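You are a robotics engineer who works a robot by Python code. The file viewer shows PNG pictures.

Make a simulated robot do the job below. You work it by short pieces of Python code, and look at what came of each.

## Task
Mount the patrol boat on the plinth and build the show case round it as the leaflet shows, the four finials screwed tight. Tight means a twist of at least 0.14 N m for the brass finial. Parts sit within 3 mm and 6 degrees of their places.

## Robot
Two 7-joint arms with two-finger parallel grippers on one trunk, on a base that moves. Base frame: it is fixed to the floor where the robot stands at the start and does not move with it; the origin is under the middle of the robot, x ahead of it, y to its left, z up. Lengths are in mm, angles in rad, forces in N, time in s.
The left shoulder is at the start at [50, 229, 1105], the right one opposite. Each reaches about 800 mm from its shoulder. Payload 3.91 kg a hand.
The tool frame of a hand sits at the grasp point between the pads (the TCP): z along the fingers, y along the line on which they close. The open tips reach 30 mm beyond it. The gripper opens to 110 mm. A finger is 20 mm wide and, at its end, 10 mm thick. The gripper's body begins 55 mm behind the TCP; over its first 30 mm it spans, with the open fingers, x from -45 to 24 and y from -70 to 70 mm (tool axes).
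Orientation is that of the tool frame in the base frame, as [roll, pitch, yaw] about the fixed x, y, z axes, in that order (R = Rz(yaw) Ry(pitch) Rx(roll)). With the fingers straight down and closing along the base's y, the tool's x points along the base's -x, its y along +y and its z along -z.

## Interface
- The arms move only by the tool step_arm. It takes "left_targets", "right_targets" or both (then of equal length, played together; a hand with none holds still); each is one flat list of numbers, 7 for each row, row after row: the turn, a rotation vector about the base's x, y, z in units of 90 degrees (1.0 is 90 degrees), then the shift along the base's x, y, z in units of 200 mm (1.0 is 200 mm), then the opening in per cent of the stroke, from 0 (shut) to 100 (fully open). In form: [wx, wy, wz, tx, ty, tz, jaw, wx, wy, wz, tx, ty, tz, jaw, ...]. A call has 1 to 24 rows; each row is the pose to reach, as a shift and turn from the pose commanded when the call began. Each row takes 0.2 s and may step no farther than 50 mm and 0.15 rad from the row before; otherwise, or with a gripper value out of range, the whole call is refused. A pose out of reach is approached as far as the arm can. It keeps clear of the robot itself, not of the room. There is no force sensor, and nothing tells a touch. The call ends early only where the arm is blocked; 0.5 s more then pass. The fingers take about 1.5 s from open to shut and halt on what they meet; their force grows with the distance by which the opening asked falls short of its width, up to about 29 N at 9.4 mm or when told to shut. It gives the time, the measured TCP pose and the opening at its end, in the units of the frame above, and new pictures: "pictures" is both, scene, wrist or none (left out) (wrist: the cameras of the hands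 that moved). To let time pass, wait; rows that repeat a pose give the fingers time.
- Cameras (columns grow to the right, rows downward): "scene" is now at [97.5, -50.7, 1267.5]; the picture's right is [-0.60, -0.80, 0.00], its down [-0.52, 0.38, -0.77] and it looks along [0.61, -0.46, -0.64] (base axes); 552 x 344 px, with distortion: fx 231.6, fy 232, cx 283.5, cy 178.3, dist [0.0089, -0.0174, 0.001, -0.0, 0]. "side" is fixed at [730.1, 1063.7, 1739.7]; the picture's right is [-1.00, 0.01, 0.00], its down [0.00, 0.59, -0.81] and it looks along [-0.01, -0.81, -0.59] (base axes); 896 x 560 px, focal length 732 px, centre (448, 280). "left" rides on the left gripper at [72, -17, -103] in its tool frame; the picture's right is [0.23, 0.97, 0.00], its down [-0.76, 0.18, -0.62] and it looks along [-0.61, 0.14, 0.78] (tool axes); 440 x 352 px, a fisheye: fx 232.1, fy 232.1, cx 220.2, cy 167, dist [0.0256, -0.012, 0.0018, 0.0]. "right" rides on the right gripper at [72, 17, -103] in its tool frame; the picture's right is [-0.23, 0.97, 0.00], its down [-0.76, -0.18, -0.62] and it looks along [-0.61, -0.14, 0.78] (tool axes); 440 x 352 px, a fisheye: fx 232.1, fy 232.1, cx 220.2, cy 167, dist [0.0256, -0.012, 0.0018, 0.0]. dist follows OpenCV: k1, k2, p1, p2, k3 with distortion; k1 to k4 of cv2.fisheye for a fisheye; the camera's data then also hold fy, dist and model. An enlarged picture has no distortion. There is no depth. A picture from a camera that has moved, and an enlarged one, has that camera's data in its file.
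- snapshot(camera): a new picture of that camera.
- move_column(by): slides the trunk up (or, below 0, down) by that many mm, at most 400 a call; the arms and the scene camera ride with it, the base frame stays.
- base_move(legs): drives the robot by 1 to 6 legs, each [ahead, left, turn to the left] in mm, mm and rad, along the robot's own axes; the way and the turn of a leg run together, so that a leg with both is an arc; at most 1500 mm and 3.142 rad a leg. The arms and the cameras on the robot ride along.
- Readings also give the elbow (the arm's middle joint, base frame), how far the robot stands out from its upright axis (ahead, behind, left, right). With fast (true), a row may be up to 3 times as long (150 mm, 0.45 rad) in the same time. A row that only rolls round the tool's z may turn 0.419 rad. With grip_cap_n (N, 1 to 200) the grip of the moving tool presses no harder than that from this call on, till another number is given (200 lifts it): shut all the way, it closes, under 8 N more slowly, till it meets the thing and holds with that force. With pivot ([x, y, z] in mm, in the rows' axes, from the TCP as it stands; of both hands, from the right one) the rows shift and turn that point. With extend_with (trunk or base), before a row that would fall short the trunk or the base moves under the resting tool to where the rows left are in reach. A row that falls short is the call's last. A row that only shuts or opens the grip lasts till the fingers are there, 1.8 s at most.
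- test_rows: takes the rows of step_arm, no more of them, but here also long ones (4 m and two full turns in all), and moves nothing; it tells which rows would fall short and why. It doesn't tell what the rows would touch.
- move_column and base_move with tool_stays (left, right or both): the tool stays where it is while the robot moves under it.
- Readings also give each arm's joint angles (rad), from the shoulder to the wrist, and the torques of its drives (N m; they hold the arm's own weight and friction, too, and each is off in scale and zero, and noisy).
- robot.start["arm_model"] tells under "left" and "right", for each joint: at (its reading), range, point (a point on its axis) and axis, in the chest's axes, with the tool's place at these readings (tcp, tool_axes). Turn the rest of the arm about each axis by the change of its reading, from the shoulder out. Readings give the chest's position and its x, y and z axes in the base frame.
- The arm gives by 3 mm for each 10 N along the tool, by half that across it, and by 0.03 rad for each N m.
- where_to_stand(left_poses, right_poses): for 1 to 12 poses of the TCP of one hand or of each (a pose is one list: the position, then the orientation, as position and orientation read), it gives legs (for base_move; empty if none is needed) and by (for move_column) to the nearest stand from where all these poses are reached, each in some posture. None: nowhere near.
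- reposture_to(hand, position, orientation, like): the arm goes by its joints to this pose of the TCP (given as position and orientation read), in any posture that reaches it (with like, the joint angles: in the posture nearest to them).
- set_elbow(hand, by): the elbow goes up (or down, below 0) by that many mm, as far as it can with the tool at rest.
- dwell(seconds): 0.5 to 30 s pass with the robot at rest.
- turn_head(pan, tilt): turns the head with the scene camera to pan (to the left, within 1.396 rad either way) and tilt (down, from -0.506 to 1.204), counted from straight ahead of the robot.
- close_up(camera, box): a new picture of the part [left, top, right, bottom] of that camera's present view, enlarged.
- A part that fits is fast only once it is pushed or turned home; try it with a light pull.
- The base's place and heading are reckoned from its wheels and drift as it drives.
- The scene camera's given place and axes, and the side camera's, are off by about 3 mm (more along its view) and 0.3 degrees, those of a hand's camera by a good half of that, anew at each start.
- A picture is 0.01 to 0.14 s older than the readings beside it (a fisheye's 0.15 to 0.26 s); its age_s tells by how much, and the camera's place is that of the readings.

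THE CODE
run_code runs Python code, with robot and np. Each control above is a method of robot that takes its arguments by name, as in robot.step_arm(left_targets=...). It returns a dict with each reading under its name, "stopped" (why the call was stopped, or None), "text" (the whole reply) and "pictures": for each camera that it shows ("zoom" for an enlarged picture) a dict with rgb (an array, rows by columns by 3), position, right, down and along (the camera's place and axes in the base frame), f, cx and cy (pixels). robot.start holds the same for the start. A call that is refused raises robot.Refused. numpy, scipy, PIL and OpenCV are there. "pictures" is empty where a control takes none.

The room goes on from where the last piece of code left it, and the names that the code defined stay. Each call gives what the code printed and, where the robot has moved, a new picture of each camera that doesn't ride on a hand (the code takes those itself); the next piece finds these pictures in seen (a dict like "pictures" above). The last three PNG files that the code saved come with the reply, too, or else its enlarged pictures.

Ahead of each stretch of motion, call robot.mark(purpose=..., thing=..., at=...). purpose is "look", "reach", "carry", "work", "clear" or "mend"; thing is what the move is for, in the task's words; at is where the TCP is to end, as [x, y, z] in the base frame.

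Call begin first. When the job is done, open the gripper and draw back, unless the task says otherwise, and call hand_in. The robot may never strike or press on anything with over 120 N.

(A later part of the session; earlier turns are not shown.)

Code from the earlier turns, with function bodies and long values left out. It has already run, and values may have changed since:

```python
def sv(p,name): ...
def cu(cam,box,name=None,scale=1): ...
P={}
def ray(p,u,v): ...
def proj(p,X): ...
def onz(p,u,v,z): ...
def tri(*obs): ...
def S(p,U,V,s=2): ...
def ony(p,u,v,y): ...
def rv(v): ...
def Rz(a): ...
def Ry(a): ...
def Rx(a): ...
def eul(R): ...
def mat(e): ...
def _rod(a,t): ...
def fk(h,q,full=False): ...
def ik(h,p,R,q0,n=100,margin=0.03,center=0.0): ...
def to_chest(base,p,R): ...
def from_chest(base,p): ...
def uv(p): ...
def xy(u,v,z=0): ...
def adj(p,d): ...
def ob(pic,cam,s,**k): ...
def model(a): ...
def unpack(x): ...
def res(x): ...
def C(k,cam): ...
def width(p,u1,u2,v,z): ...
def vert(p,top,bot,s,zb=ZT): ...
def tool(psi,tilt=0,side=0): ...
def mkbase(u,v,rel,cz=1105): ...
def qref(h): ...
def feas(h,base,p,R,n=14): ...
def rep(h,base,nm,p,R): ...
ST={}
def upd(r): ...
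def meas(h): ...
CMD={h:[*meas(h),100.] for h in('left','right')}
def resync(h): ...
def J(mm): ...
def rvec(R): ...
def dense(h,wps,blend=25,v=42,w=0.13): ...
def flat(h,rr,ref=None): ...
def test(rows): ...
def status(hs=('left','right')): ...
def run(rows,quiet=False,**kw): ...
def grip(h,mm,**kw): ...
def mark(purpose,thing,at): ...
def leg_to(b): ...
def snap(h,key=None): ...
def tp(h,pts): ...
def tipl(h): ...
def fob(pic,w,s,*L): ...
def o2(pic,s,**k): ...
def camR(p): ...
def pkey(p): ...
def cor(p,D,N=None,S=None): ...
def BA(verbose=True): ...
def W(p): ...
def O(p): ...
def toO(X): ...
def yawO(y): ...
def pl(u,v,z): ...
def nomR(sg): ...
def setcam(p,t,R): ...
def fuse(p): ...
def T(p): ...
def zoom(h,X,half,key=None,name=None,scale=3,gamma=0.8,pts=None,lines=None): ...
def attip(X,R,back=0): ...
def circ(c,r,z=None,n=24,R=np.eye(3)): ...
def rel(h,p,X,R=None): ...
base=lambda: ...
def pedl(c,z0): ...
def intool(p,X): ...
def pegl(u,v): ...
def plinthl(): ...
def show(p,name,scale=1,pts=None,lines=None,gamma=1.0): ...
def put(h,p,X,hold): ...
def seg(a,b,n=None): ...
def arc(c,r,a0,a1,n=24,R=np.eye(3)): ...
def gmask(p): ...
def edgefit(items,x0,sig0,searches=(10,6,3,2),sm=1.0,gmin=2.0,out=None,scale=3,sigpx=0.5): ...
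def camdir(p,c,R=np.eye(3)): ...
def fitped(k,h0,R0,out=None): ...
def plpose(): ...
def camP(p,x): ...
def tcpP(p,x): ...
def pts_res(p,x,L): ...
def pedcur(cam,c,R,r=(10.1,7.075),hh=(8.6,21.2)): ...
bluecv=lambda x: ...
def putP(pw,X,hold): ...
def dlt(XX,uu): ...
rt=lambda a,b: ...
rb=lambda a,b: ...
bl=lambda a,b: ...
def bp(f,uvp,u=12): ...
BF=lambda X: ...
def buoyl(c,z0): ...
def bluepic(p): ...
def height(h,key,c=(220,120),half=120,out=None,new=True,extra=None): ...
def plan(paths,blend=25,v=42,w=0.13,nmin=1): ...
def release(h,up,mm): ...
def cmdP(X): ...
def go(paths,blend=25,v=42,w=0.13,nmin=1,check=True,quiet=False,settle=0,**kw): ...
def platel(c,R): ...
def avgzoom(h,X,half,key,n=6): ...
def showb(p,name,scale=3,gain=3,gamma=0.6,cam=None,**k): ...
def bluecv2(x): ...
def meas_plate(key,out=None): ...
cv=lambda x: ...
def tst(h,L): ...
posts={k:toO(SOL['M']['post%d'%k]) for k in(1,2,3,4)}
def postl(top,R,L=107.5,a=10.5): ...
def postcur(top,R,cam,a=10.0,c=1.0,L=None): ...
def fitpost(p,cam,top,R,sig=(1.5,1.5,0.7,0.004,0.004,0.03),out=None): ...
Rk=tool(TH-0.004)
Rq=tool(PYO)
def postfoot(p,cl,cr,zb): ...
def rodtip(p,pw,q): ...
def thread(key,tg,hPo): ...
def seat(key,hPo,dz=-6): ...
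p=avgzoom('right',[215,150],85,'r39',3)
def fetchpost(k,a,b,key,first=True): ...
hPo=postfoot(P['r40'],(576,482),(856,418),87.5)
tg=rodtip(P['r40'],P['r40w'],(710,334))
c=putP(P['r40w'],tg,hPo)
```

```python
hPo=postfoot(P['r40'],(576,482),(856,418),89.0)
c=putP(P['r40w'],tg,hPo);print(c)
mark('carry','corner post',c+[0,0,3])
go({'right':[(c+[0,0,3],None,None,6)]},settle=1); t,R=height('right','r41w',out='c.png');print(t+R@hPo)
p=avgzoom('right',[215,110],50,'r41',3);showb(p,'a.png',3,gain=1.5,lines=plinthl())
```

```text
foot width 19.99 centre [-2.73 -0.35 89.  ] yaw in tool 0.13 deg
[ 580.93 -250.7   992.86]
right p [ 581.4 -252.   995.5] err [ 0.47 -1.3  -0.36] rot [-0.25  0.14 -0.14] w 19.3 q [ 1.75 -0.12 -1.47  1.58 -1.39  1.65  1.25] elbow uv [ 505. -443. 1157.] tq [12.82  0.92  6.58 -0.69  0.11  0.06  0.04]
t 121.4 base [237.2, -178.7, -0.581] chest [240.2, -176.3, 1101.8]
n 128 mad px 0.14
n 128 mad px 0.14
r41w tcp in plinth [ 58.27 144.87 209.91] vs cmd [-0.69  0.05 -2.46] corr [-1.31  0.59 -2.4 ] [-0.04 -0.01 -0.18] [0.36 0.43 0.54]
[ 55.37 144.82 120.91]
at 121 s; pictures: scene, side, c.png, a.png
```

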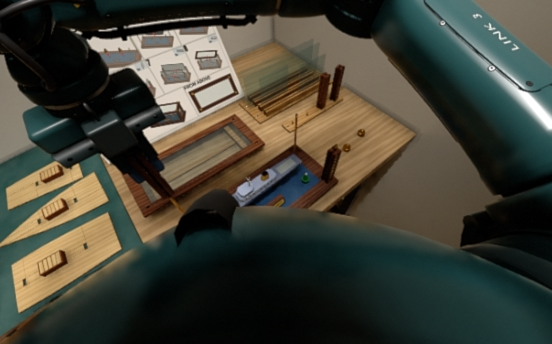

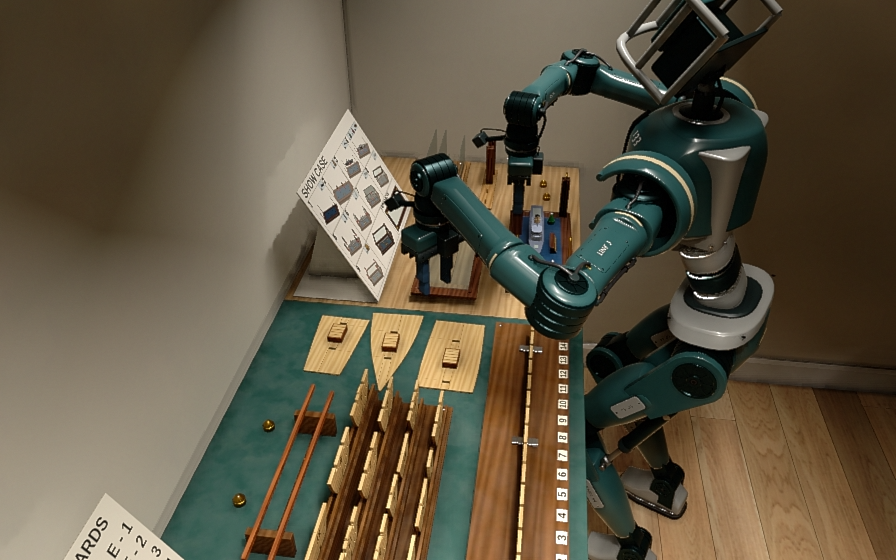

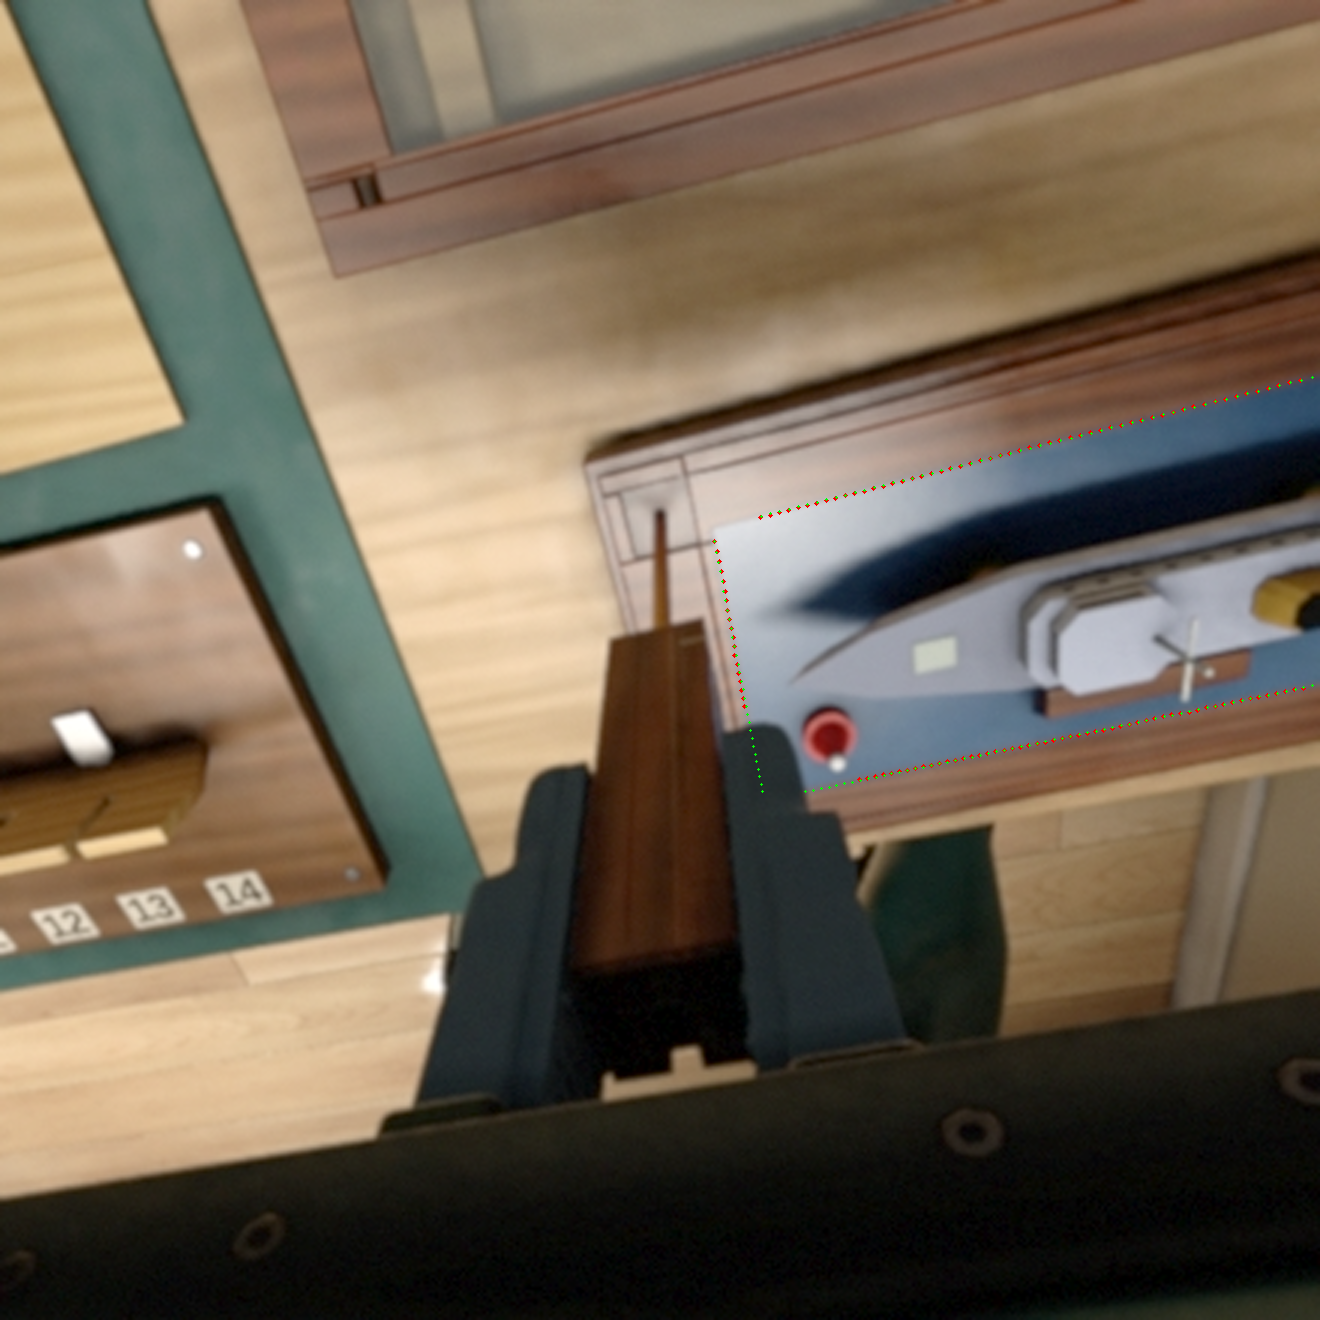

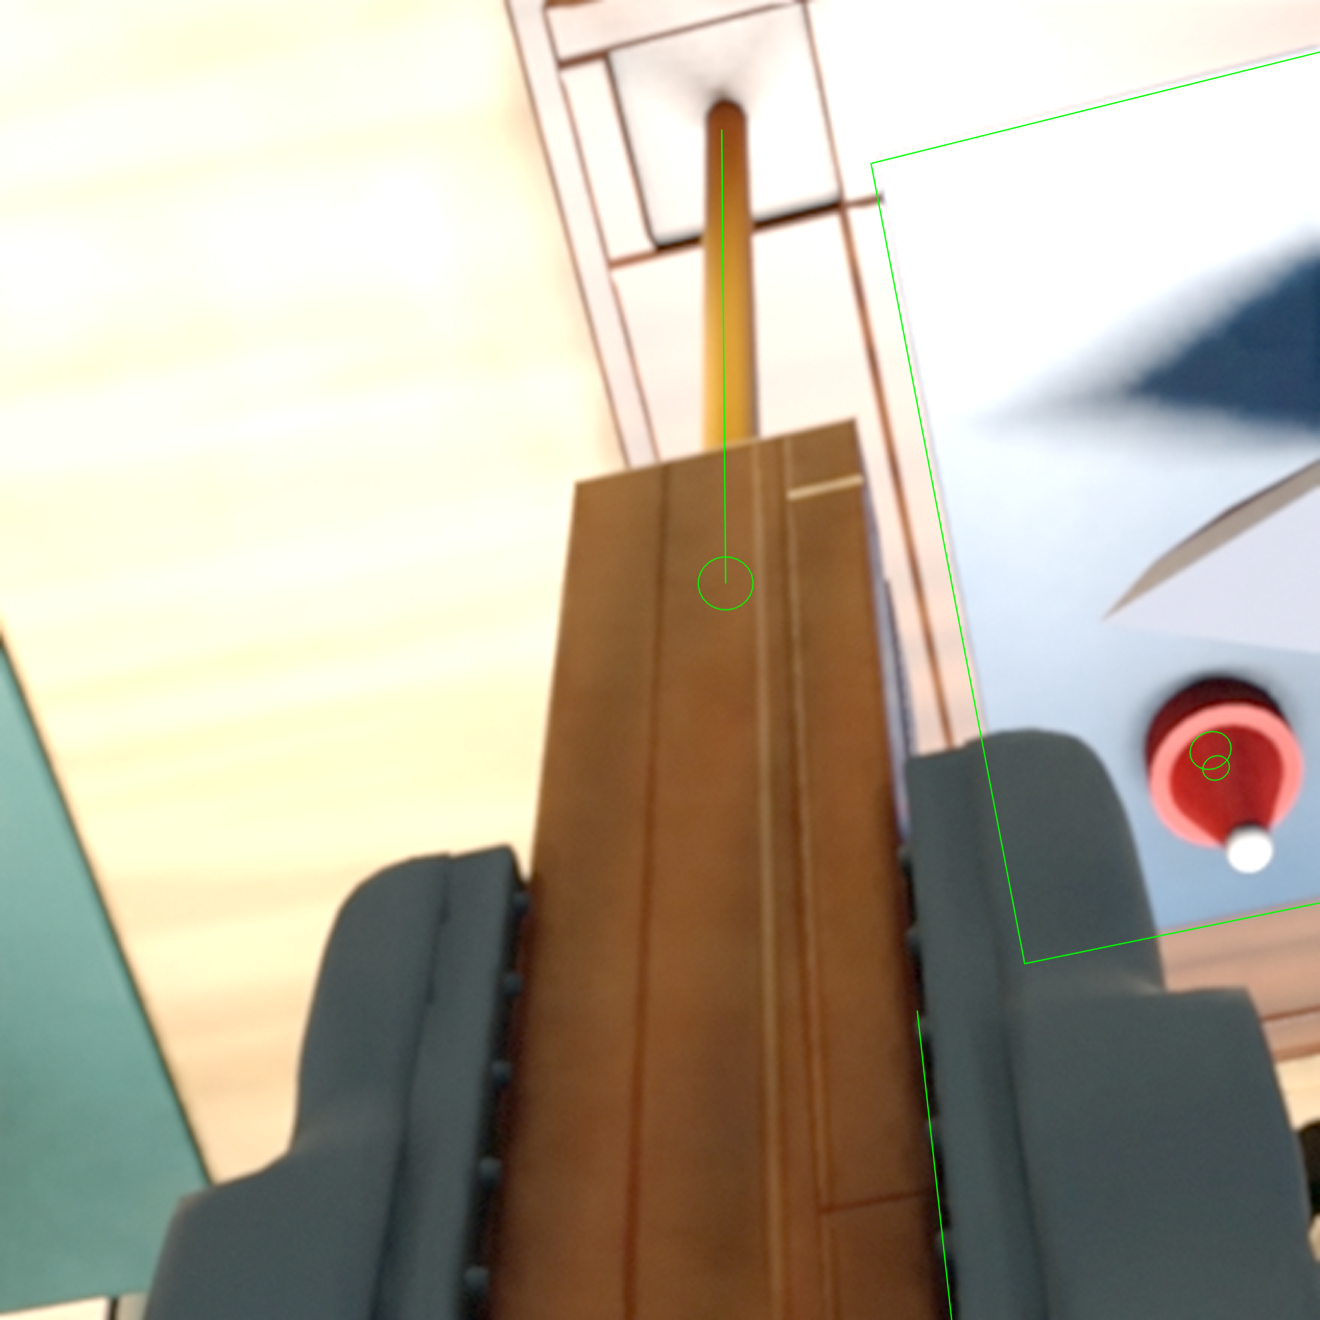

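```python
p=P['r41'];q=T(p)
print(postfoot(p,(576,482),(856,418),89.0))
def Sinv(q,X,s=3):
    a=np.array(proj(q,X)).ravel();return (a+0.5)*s-0.5
print('foot centre px',Sinv(q,hPo),'at tip level',Sinv(q,hPo+[0,0,2]))
for zz in (90,91,92,93):
    for U,V in ((734.3,583),):
        print(zz,onz(*S(q,U,V,3),zz))
# rod centre line by intensity
im=p['rgb'].astype(float)
for V in range(130,440,50):
    r=int(V/3);row=im[r,225:262];y=row[:,0]-row[:,2];w=np.clip((row[:,2].max()-row[:,2]),0,None);w=np.where(w>0.5*w.max(),w,0)
    print(V,(((np.arange(225,262)*w).sum()/w.sum())+0.5)*3-0.5)
pw=P['r41w'];qq=camP(p,pw['x'])
print('rod base from pic',onz(*S(qq,725,115,3),-4),'pred',Sinv(qq,np.array([56,146,-4.])),Sinv(qq,np.array([56,146,120.3])))
qq=camP(P['r40'],P['r40w']['x']);print(P['r40w']['x'],pw['x'])
showb(P['r40'],'a.png',3,gain=1.2)
```

```text
foot width 19.99 centre [-2.73 -0.35 89.  ] yaw in tool 0.13 deg
[-2.73 -0.35 89.  ]
foot centre px [746.62 585.53] at tip level [746.48 574.67]
90 [-2.75 -1.26 90.  ]
91 [-3.14 -1.35 91.  ]
92 [-3.54 -1.44 92.  ]
93 [-3.93 -1.53 93.  ]
130 725.6936383130807
180 726.9750035305747
230 735.1313868613138
280 728.649052268811
330 730.1300117924527
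380 730.4458275703089
430 731.5711393869288
rod base from pic [ 56.61 145.6   -4.  ] pred [722.72 121.91] [728.49 577.68]
[-0.66  0.98  0.04 -0.    0.   -0.  ] [-1.31  0.59 -2.4  -0.   -0.   -0.  ]
at 121 s; pictures: a.png
```

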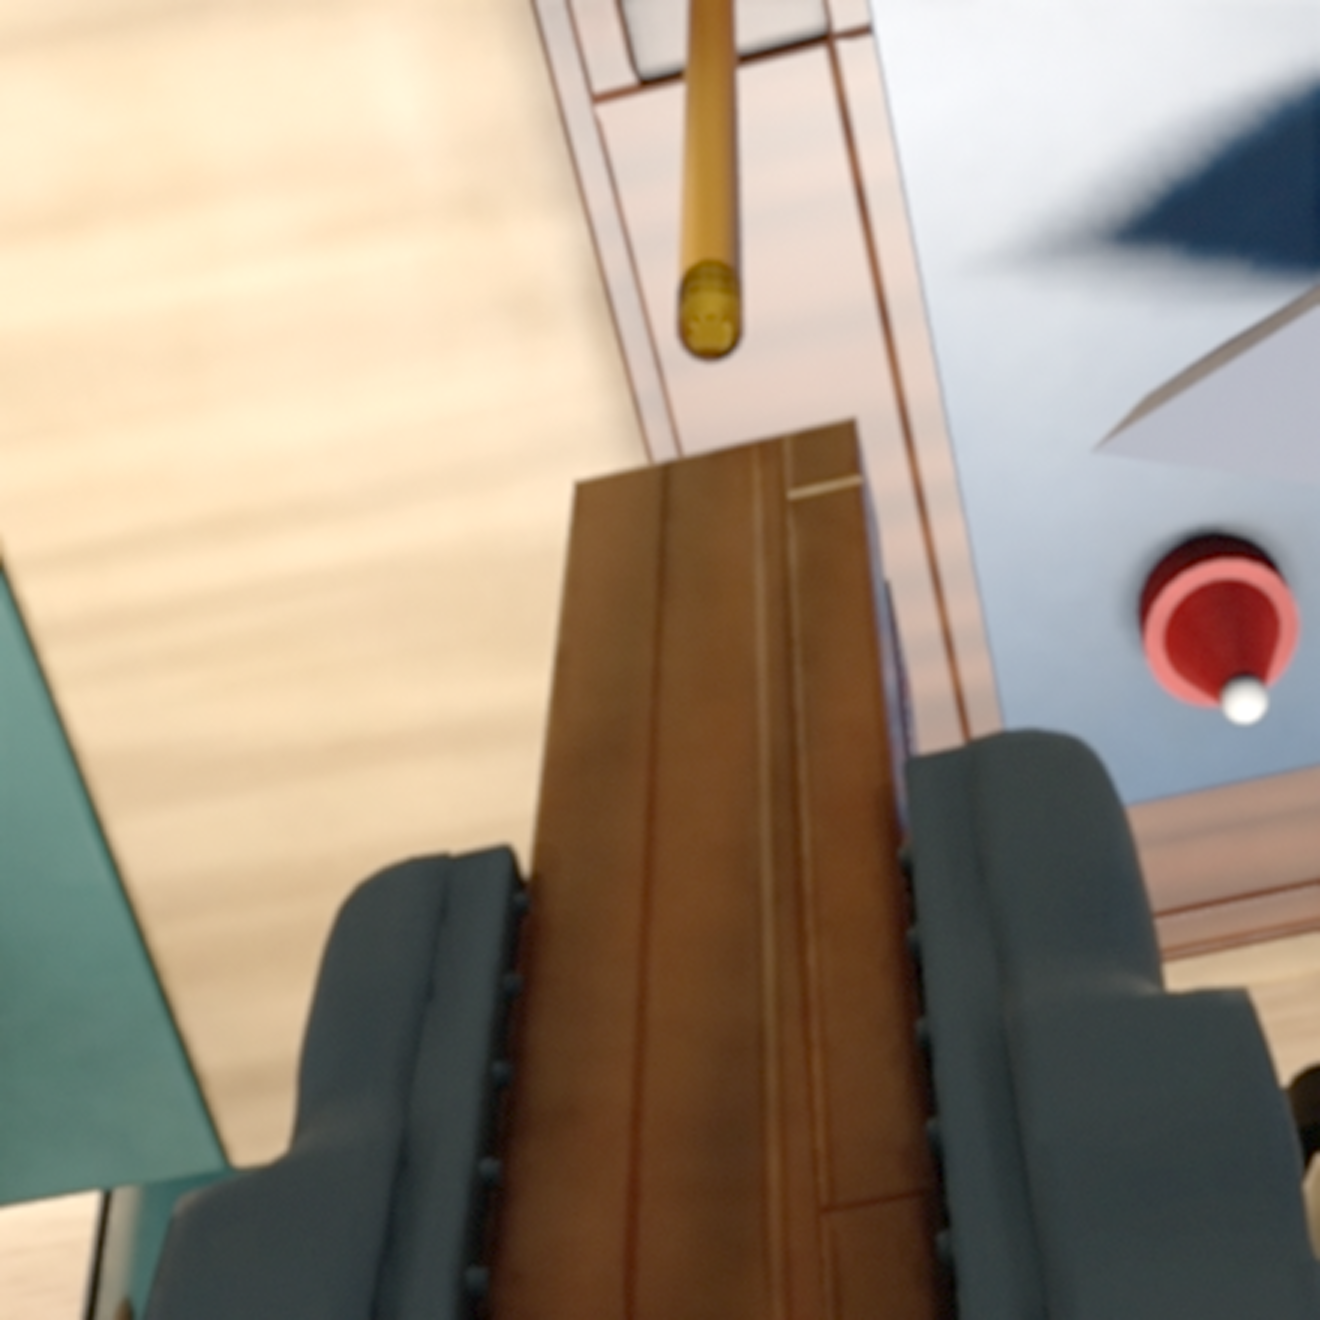

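```python
tg=np.array([55.9,145.85,120.3])
mark('work','corner post',cmdP([56,146,84]))
b=thread('r41w',tg,hPo)
p=avgzoom('right',[215,110],50,'r42',2);showb(p,'a.png',2,gain=1.5);status(['right'])
```

```text
n 126 mad px 0.14
n 126 mad px 0.15
r41wa tcp in plinth [ 58.   146.37 206.2 ] vs cmd [-1.49  0.51 -0.56] corr [-1.06  0.4   0.46] [-0.06  0.01 -0.14] [0.36 0.42 0.54]
foot [ 54.95 146.19 117.21]
right p [ 581.5 -249.4  871.5] err [-0.14  0.27 -1.45] rot [ 0.06  0.22 -0.03] w 19.3 q [ 1.56 -0.13 -1.69  1.61 -1.58  1.46  1.27] elbow uv [ 511. -448. 1096.] tq [12.7  -0.63  6.5  -0.12 -0.47 -0.29  0.13]
t 124.2 base [237.2, -178.7, -0.581] chest [240.0, -176.3, 1101.8]
n 65 mad px 0.08
n 65 mad px 0.14
r41wb tcp in plinth [ 57.56 145.6   87.37] vs cmd [-1.98 -0.34 -2.09] corr [-2.2   0.06 -1.25] [ 0.12 -0.01 -0.08] [0.2  0.35 0.47]
foot [ 54.58 146.19  -1.62] yaw -0.2176148699217615
right p [ 581.5 -249.4  871.5] err [-0.14  0.27 -1.45] rot [ 0.06  0.22 -0.03] w 19.3 q [ 1.56 -0.13 -1.69  1.61 -1.58  1.46  1.27] elbow uv [ 511. -448. 1096.] tq [12.7  -0.63  6.5  -0.12 -0.47 -0.29  0.13]
t 124.2 base [237.2, -178.7, -0.581] chest [240.0, -176.3, 1101.8]
at 124 s; pictures: scene, side, a.png
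```

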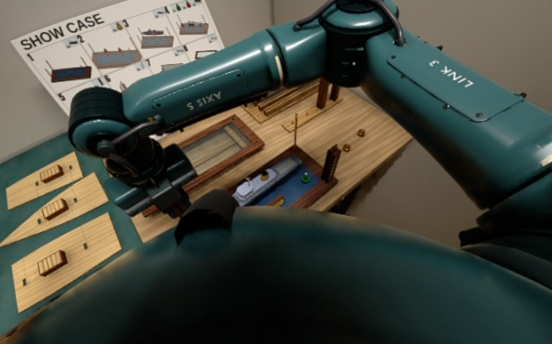

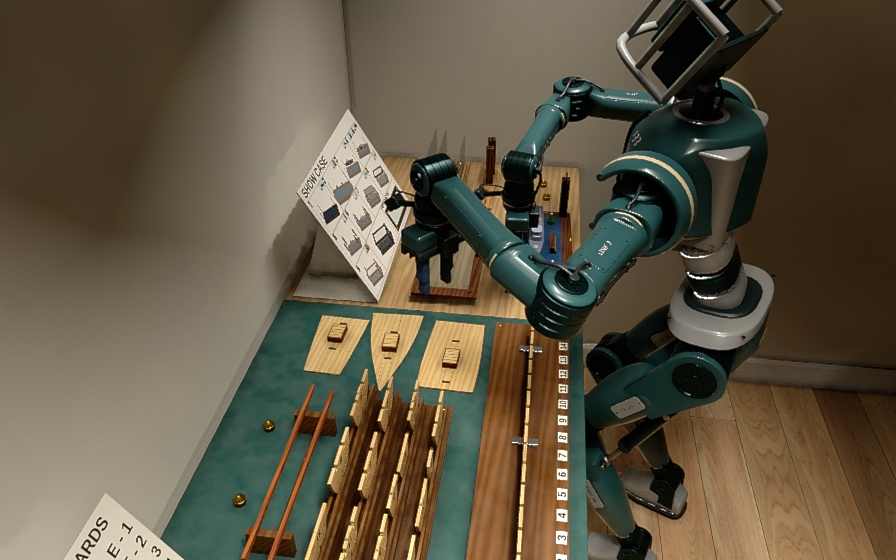

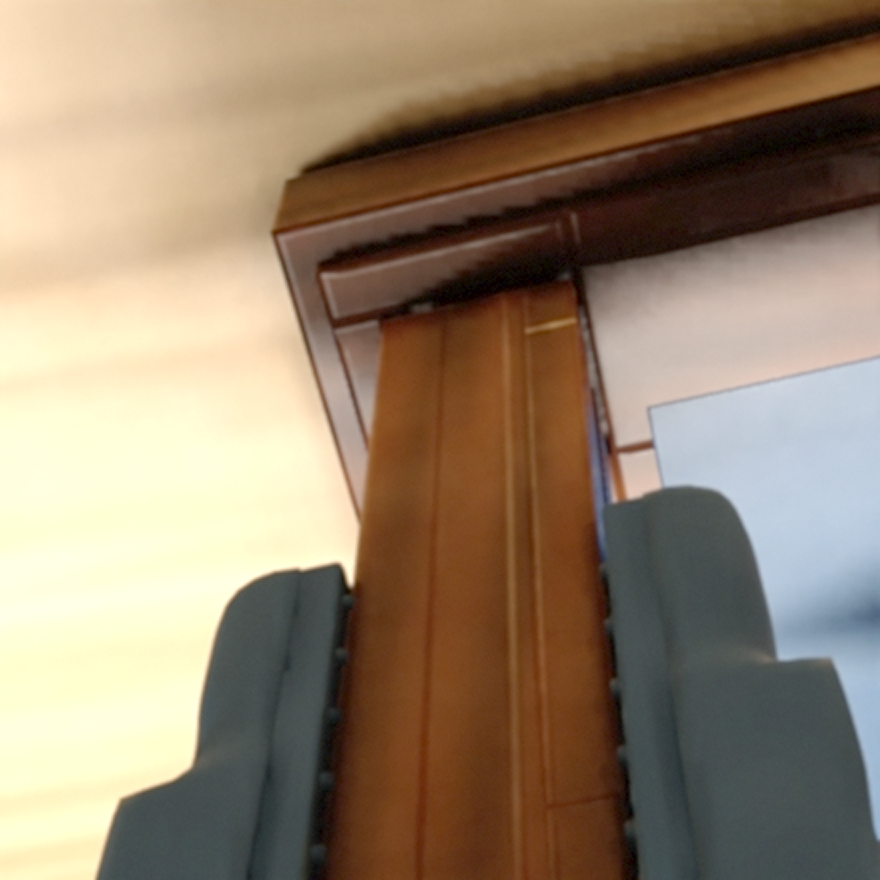

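```python
b=seat('r42w',hPo)
p=avgzoom('right',[215,110],50,'r43',2);showb(p,'a.png',2,gain=1.5)
```

```text
right p [ 582.7 -249.7  869.8] err [ 1.06 -0.03  2.85] rot [ 0.17  0.21 -0.03] w 19.3 q [ 1.56 -0.12 -1.69  1.61 -1.58  1.45  1.27] elbow uv [ 512. -446. 1095.] tq [10.12 -0.37  3.69 -0.72 -0.64 -0.4   0.04]
t 125.2 base [237.2, -178.7, -0.581] chest [239.6, -176.9, 1101.8]
n 63 mad px 0.07
n 51 mad px 0.12
r42w tcp in plinth [ 57.7  145.92  85.01] vs cmd [-1.84 -0.02  1.56] corr [-2.72 -0.01 -1.59] [ 0.04 -0.02 -0.19] [0.22 0.35 0.49]
foot [ 54.72 146.64  -3.98]
at 125 s; pictures: scene, side, a.png
```

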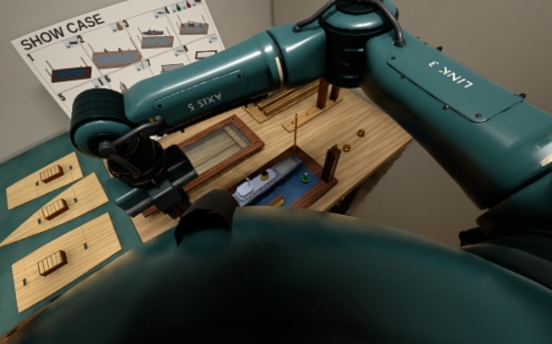

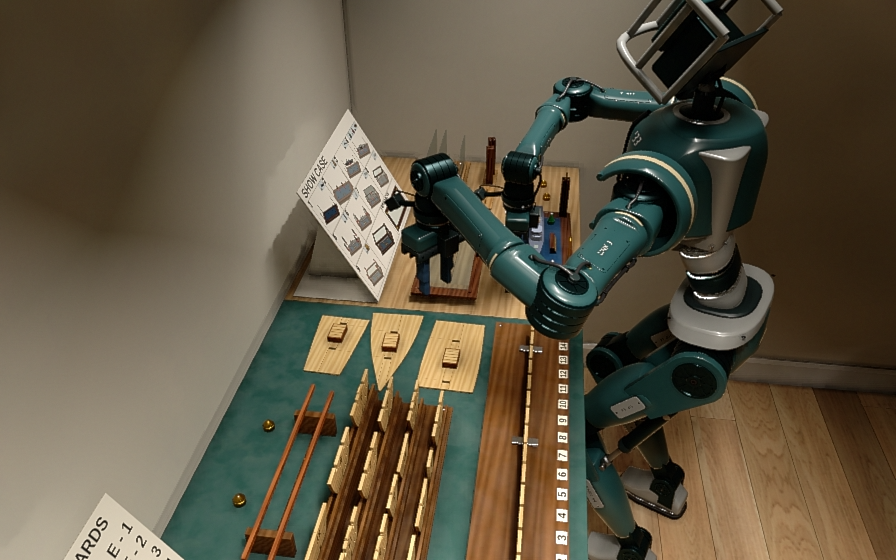

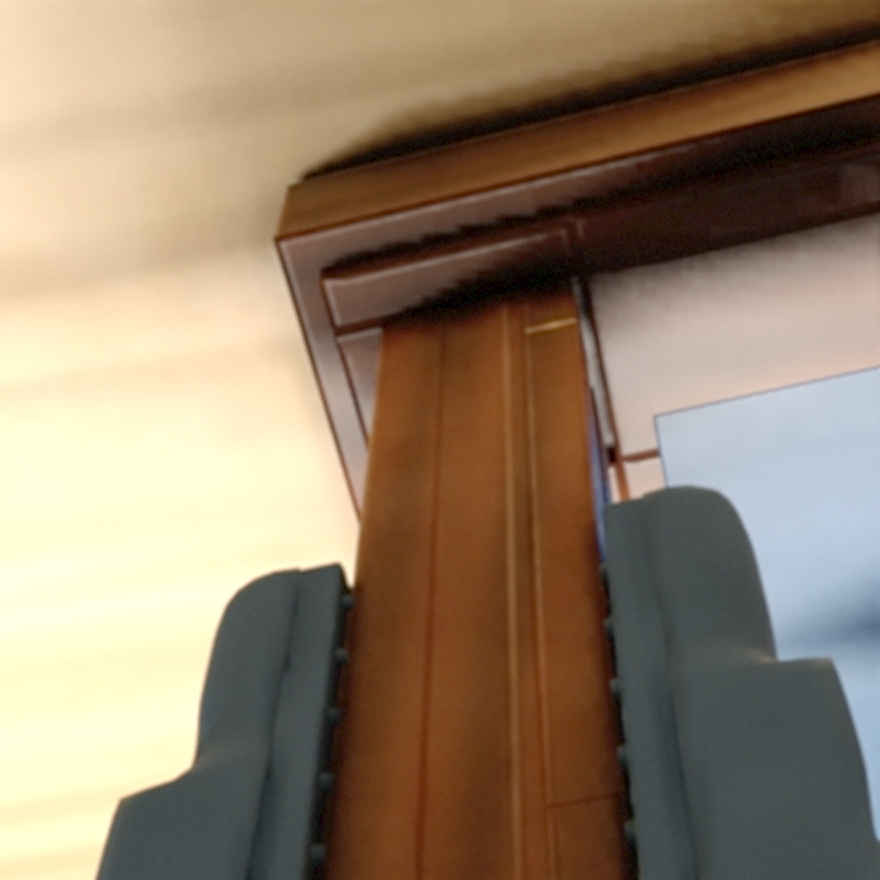

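```python
fetchpost(3,-1,1,'r44')
```

```text
right p [ 606.4 -732.5  853.8] err [-0.18 -0.35 -0.2 ] rot [-0.09  0.01 -0.17] w 19.6 q [ 1.48  0.5  -1.59  0.91 -1.6   1.47 -0.03] elbow uv [ 408. -606. 1075.] tq [17.48 -1.43  4.87  1.44  0.45 -0.09  0.13]
t 131.3 base [237.2, -178.7, -0.581] chest [239.2, -176.7, 1101.1]
right p [ 452.3 -235.   997.7] err [-1.68 -0.34 -1.09] rot [-0.11  0.3   0.09] w 19.6 q [ 1.89 -0.03 -1.46  2.05 -1.24  1.51  1.62] elbow uv [ 487. -468. 1198.] tq [ 9.6   1.25  5.6  -1.15  0.01 -0.05  0.14]
t 136.1 base [237.2, -178.7, -0.581] chest [240.2, -177.3, 1099.8]
n 82 mad px 0.09
n 81 mad px 0.10
r44w tcp in plinth [-70.35 146.57 215.18] vs cmd [-1.35  0.57 -0.12] corr [-0.79  0.56  0.13] [0.03 0.01 0.29] [0.54 0.41 1.97]
at 136 s; pictures: scene, side, b.png, a.png, c.png
```

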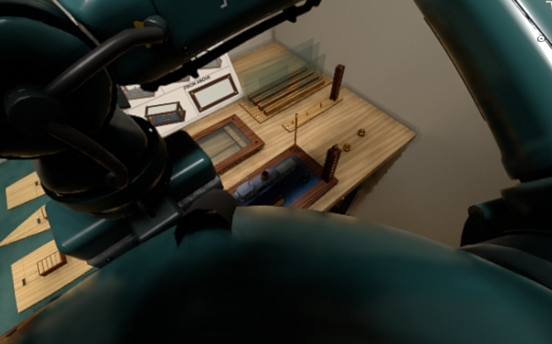

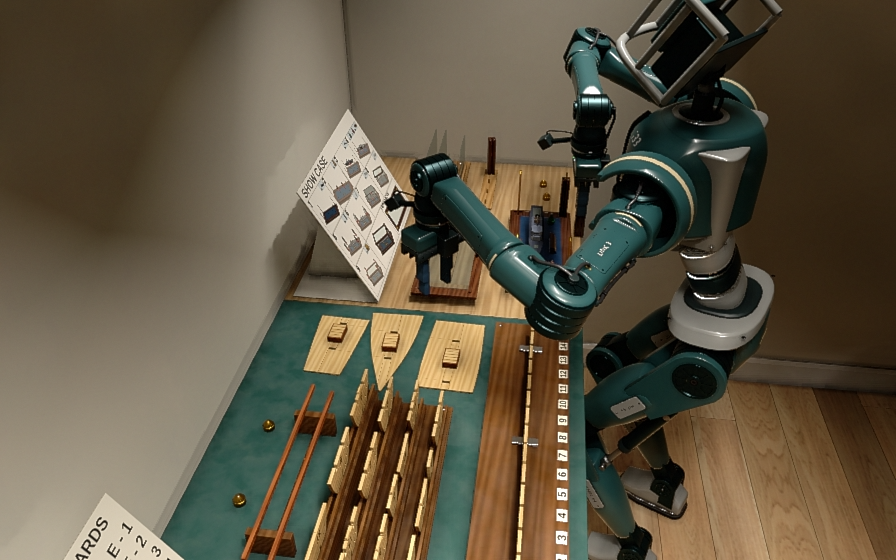

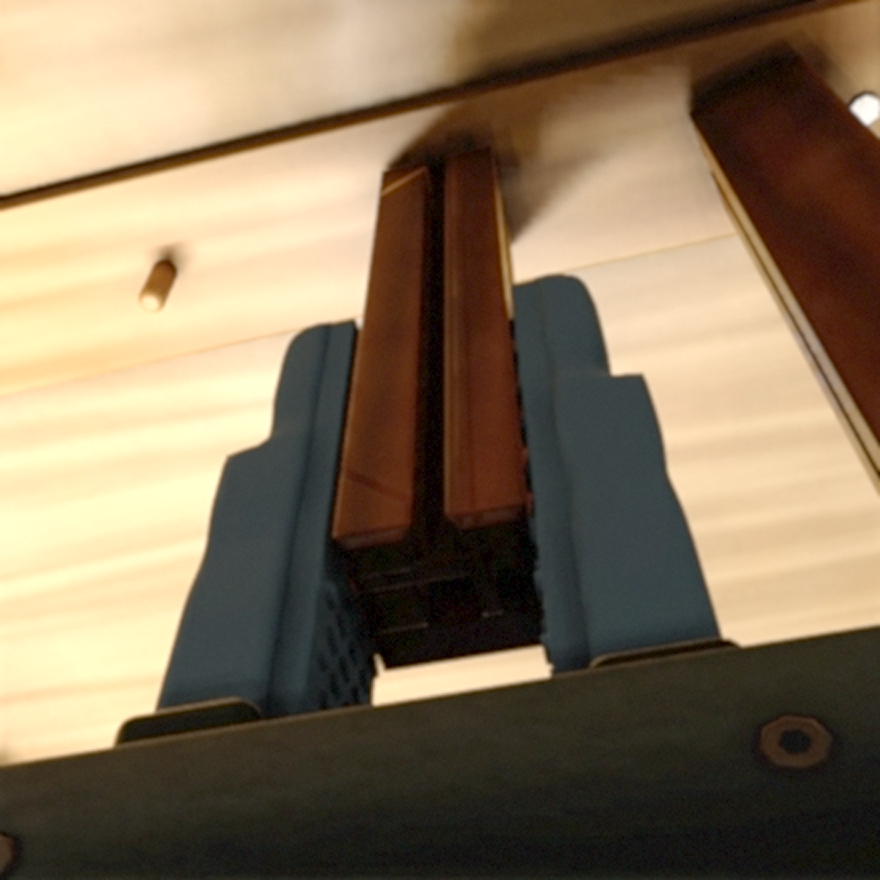

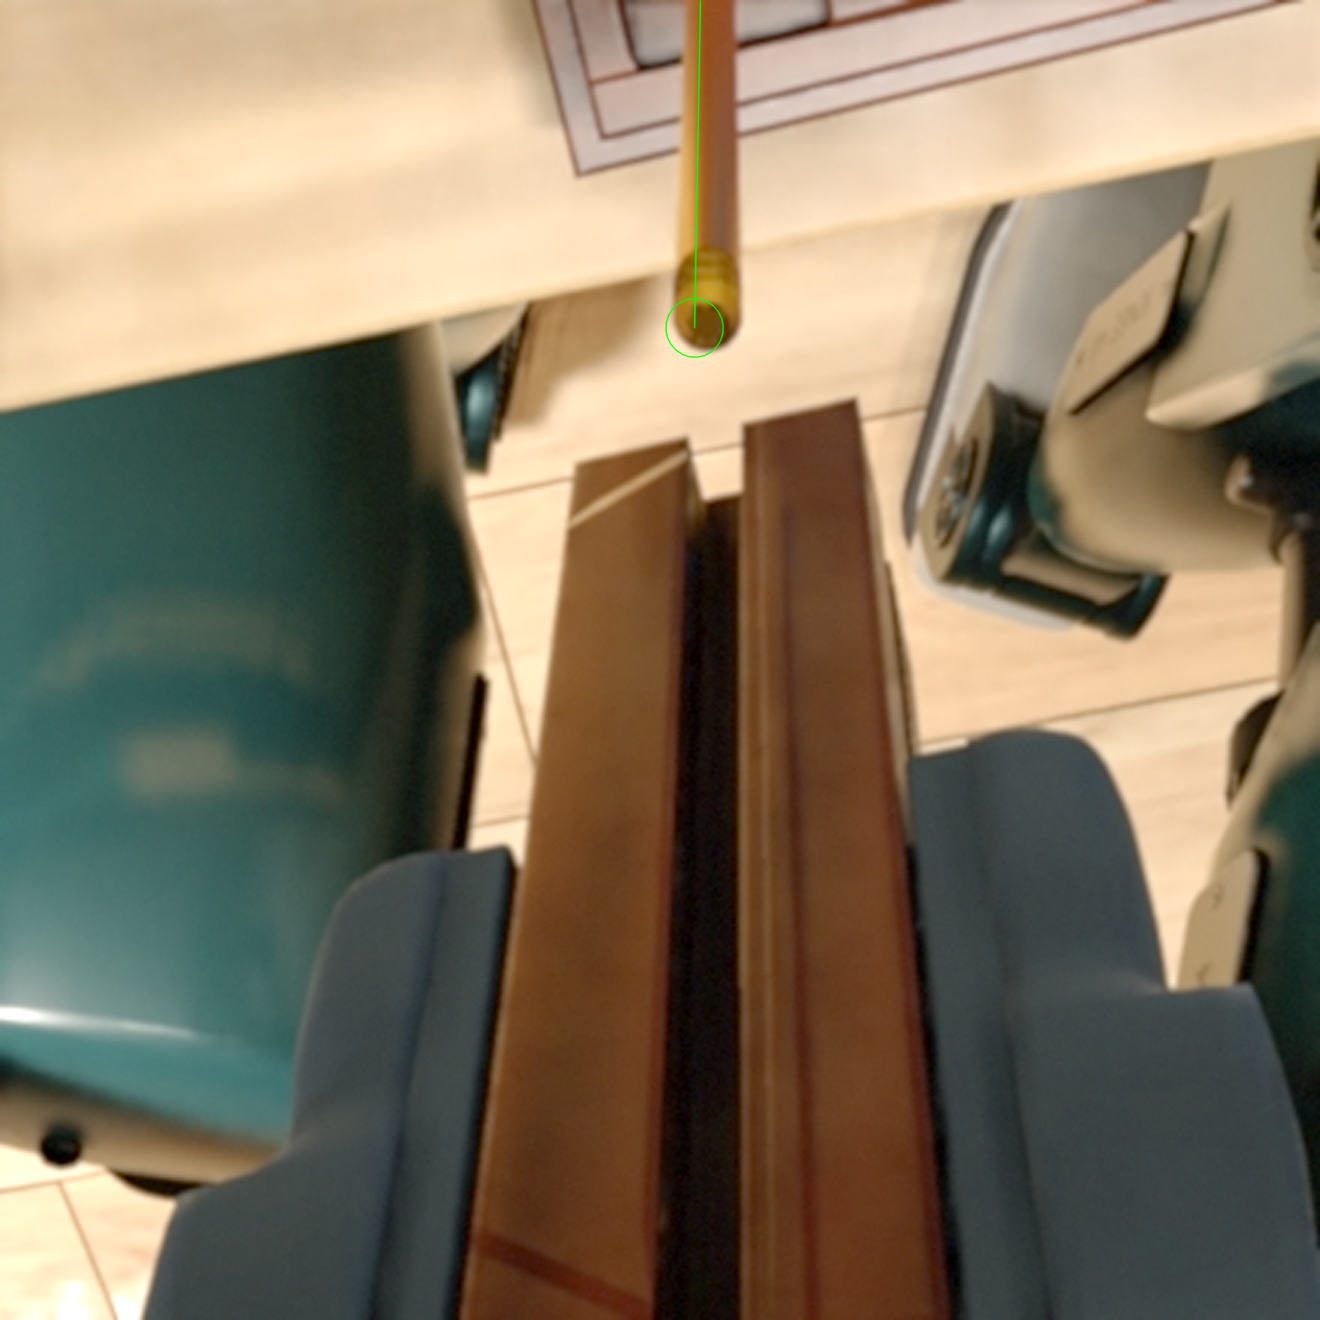

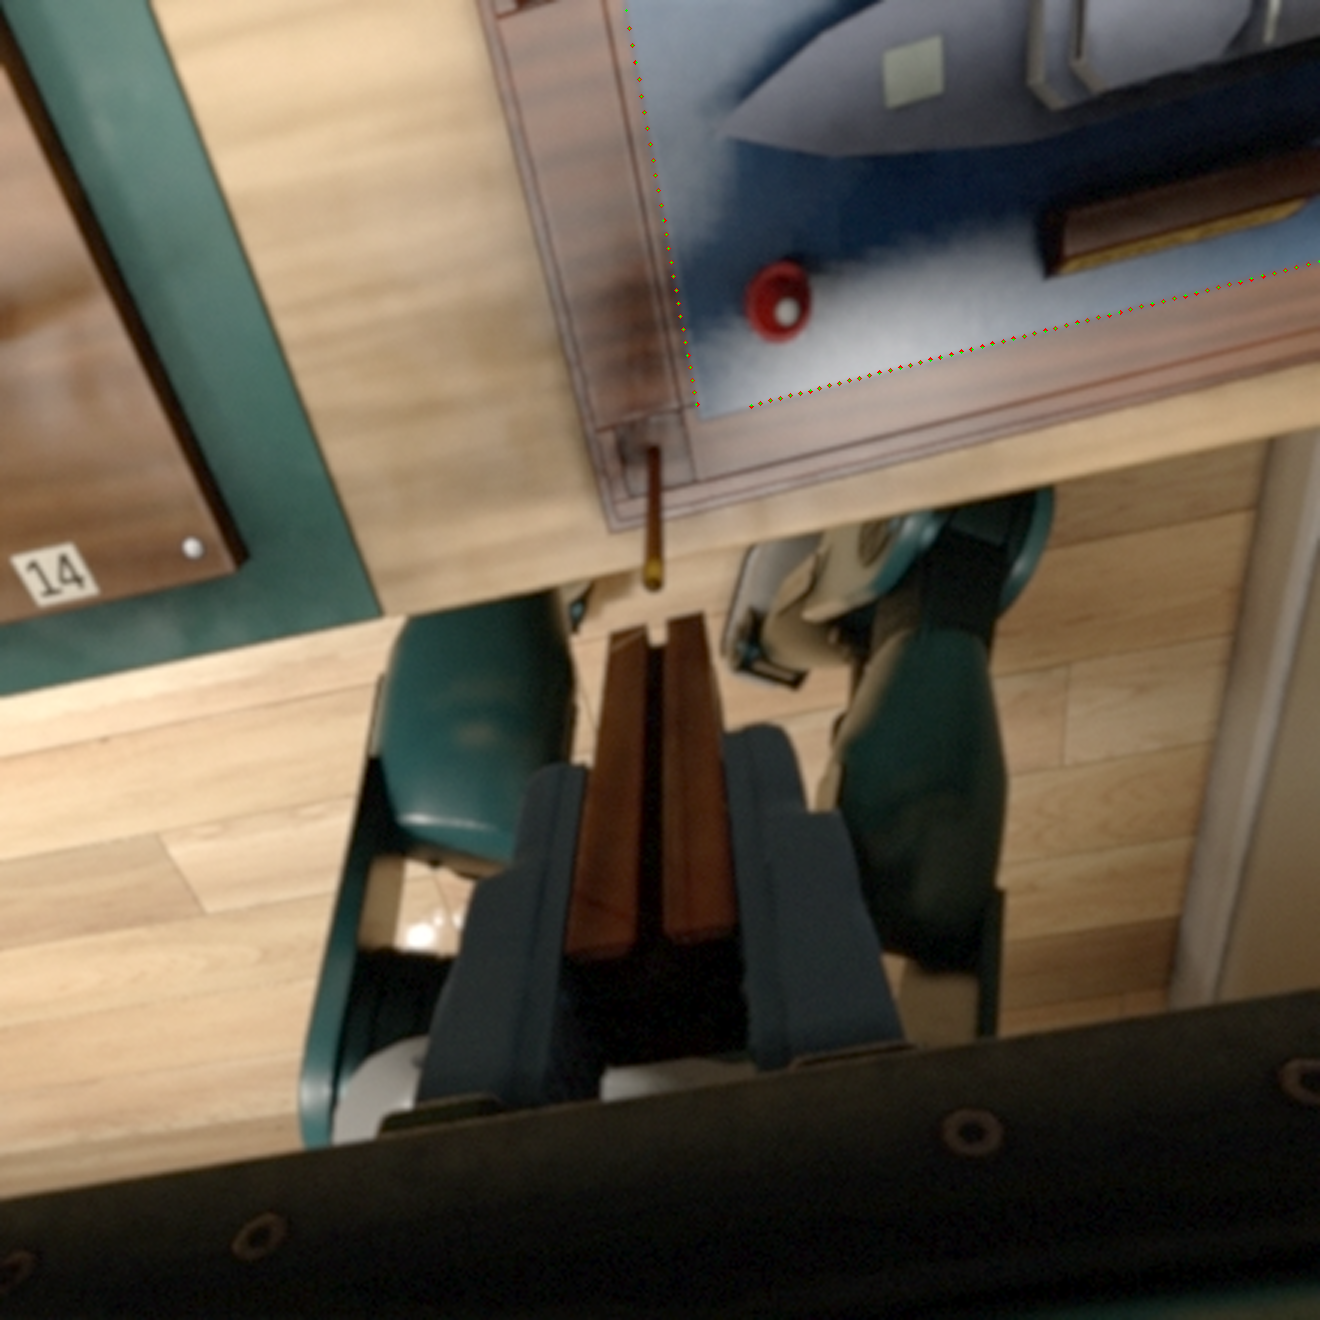

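```python
def overrod(key,cl,cr,q,nk):
    global hPo,tg
    hPo=postfoot(P[key],cl,cr,88.5)
    w=np.linalg.norm(onz(*S(T(P[key]),*cl,3),88.5)-onz(*S(T(P[key]),*cr,3),88.5));zb=(88.5+103)*20/w-103
    hPo=postfoot(P[key],cl,cr,float(np.clip(zb,87.5,89.5)))
    tg=rodtip(P[key],P[key+'w'],q);c=putP(P[key+'w'],tg,hPo)
    mark('carry','corner post',c+[0,0,3])
    go({'right':[(c+[0,0,3],None,None,6)]},settle=1); t,R=height('right',nk+'w');print('foot',t+R@hPo)
    p=avgzoom('right',[215,110],50,nk,3);showb(p,'a.png',3,gain=1.3)
    print('foot px',Sinv(T(p),hPo+[0,0,3]),'rod px by fit',Sinv(camP(p,P[nk+'w']['x']),tg))
overrod('r44',(575,464),(856,399),(706,323),'r45')
```

```text
foot width 19.94 centre [-1.3  -0.03 88.5 ] yaw in tool 0.03 deg
foot width 20.00 centre [-1.5  -0.08 89.08] yaw in tool 0.03 deg
rod tip [-56.72 145.81 120.3 ]
right p [ 469.  -238.6  996.1] err [-0.34 -1.53  0.12] rot [-0.11  0.3   0.09] w 19.6 q [ 1.88 -0.03 -1.48  2.   -1.25  1.52  1.57] elbow uv [ 492. -467. 1197.] tq [10.11  0.7   5.74 -1.43  0.05 -0.1   0.08]
t 137.2 base [237.2, -178.7, -0.581] chest [240.2, -177.4, 1099.8]
n 86 mad px 0.11
n 86 mad px 0.15
r45w tcp in plinth [-55.59 145.19 212.52] vs cmd [-2.13 -0.21  0.03] corr [-2.36  0.58 -0.17] [0.04 0.03 0.25] [0.45 0.4  0.67]
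foot [-57.51 145.09 123.45]
foot px [746.26 551.95] rod px by fit [734.07 542.68]
at 137 s; pictures: scene, side, a.png
```

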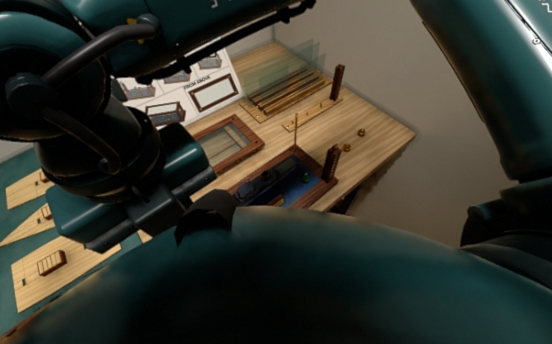

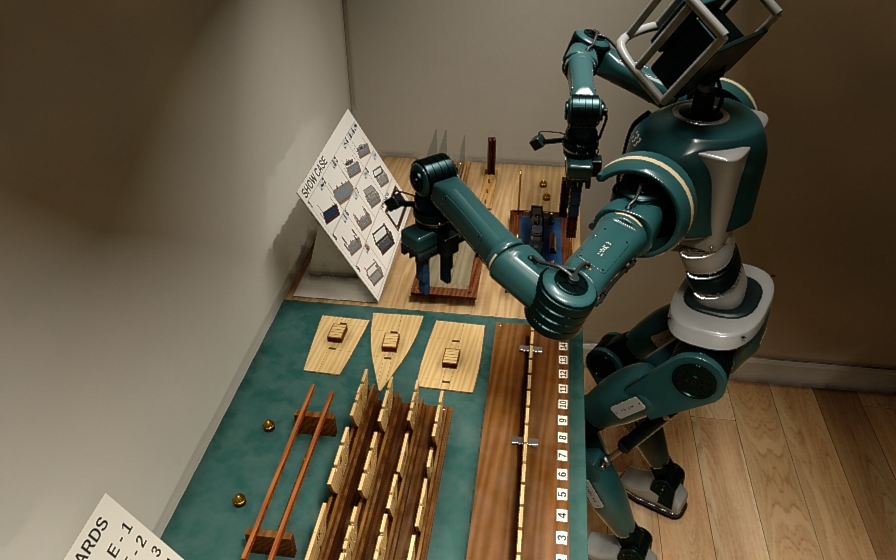

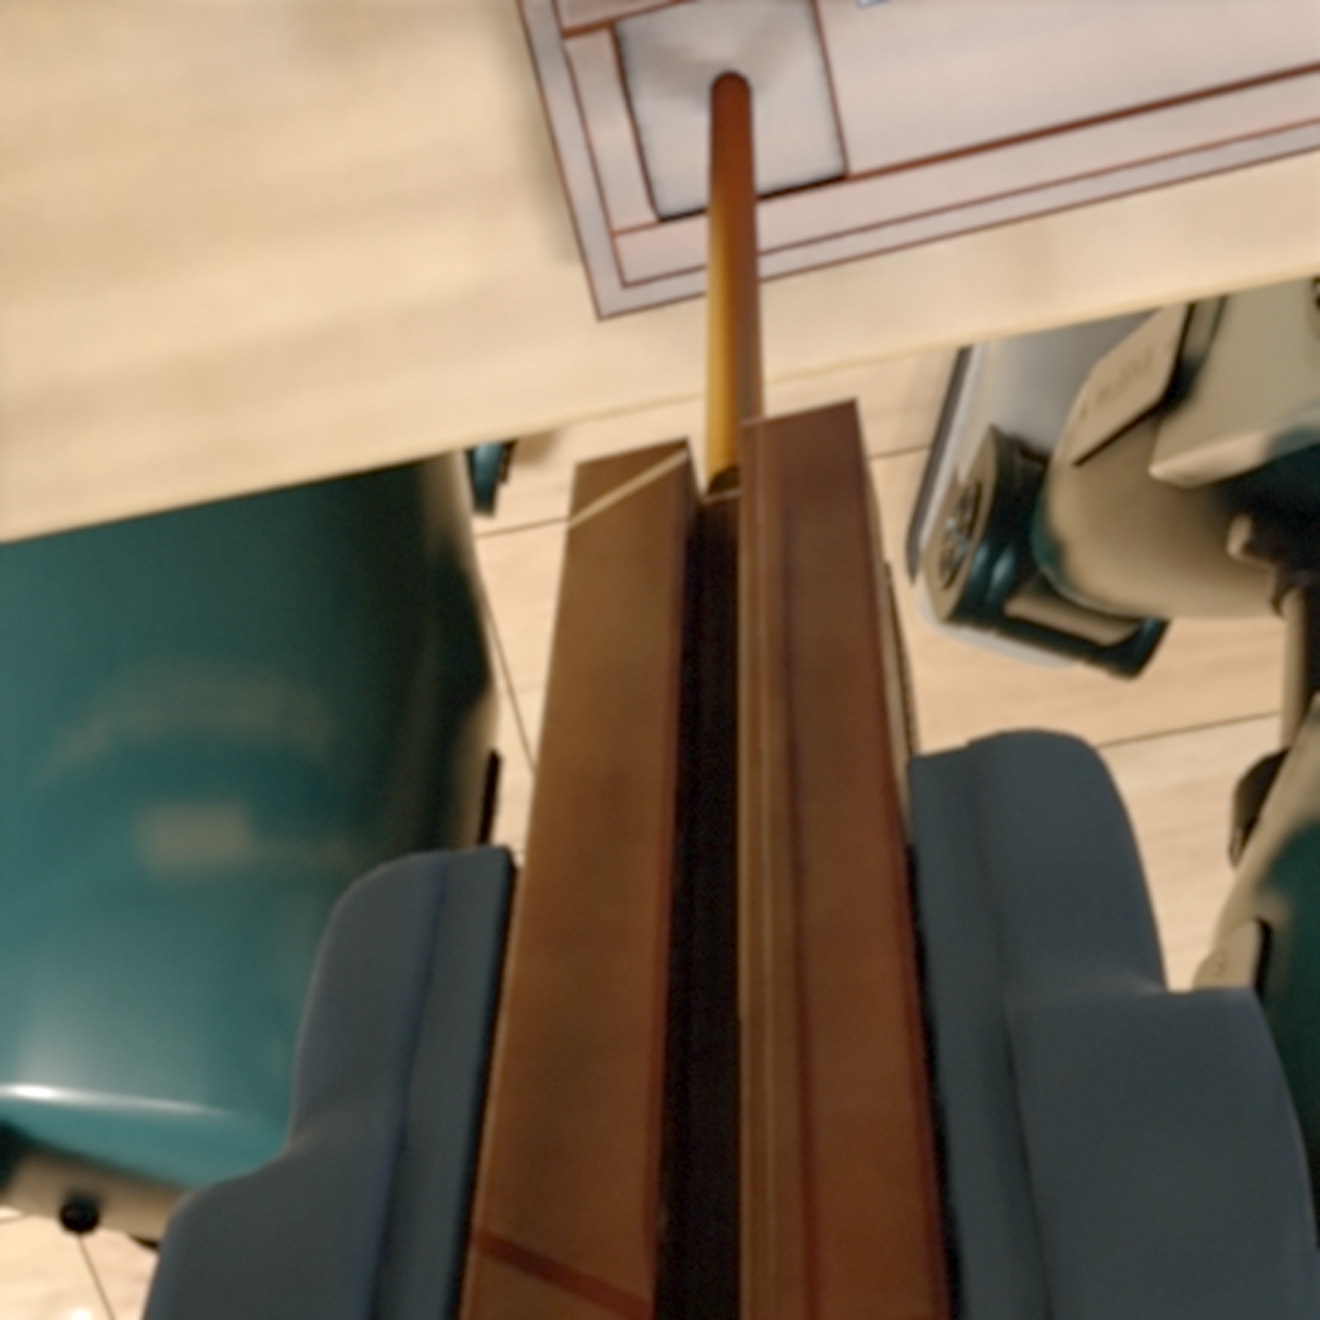

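```python
tg=np.array([-57.0,145.85,120.3])
mark('work','corner post',cmdP([-56,146,84]))
b=thread('r45w',tg,hPo)
p=avgzoom('right',[215,110],50,'r46',2);showb(p,'a.png',2,gain=1.5)
```

```text
n 83 mad px 0.11
n 84 mad px 0.14
r45wa tcp in plinth [-54.41 146.25 204.39] vs cmd [-1.47  0.1   0.04] corr [-1.18  0.73 -0.94] [0.04 0.02 0.3 ] [0.45 0.38 0.85]
foot [-56.62 146.25 115.32]
right p [ 469.1 -236.1  870.7] err [-1.35  0.26  0.16] rot [-0.19  0.14  0.2 ] w 19.6 q [ 1.7  -0.09 -1.78  2.03 -1.55  1.32  1.64] elbow uv [ 509. -456. 1134.] tq [10.46  1.26  5.24 -1.2  -0.65 -0.14  0.11]
t 140.3 base [237.2, -178.7, -0.581] chest [239.8, -177.3, 1099.8]
n 61 mad px 0.07
n 61 mad px 0.15
r45wb tcp in plinth [-55.34 145.89  88.39] vs cmd [-2.89 -0.35  1.35] corr [-2.11 -0.49  0.76] [0.03 0.01 0.52] [0.7  0.18 1.88]
foot [-56.98 145.66  -0.68] yaw 0.7068041867886695
at 140 s; pictures: scene, side, a.png
```

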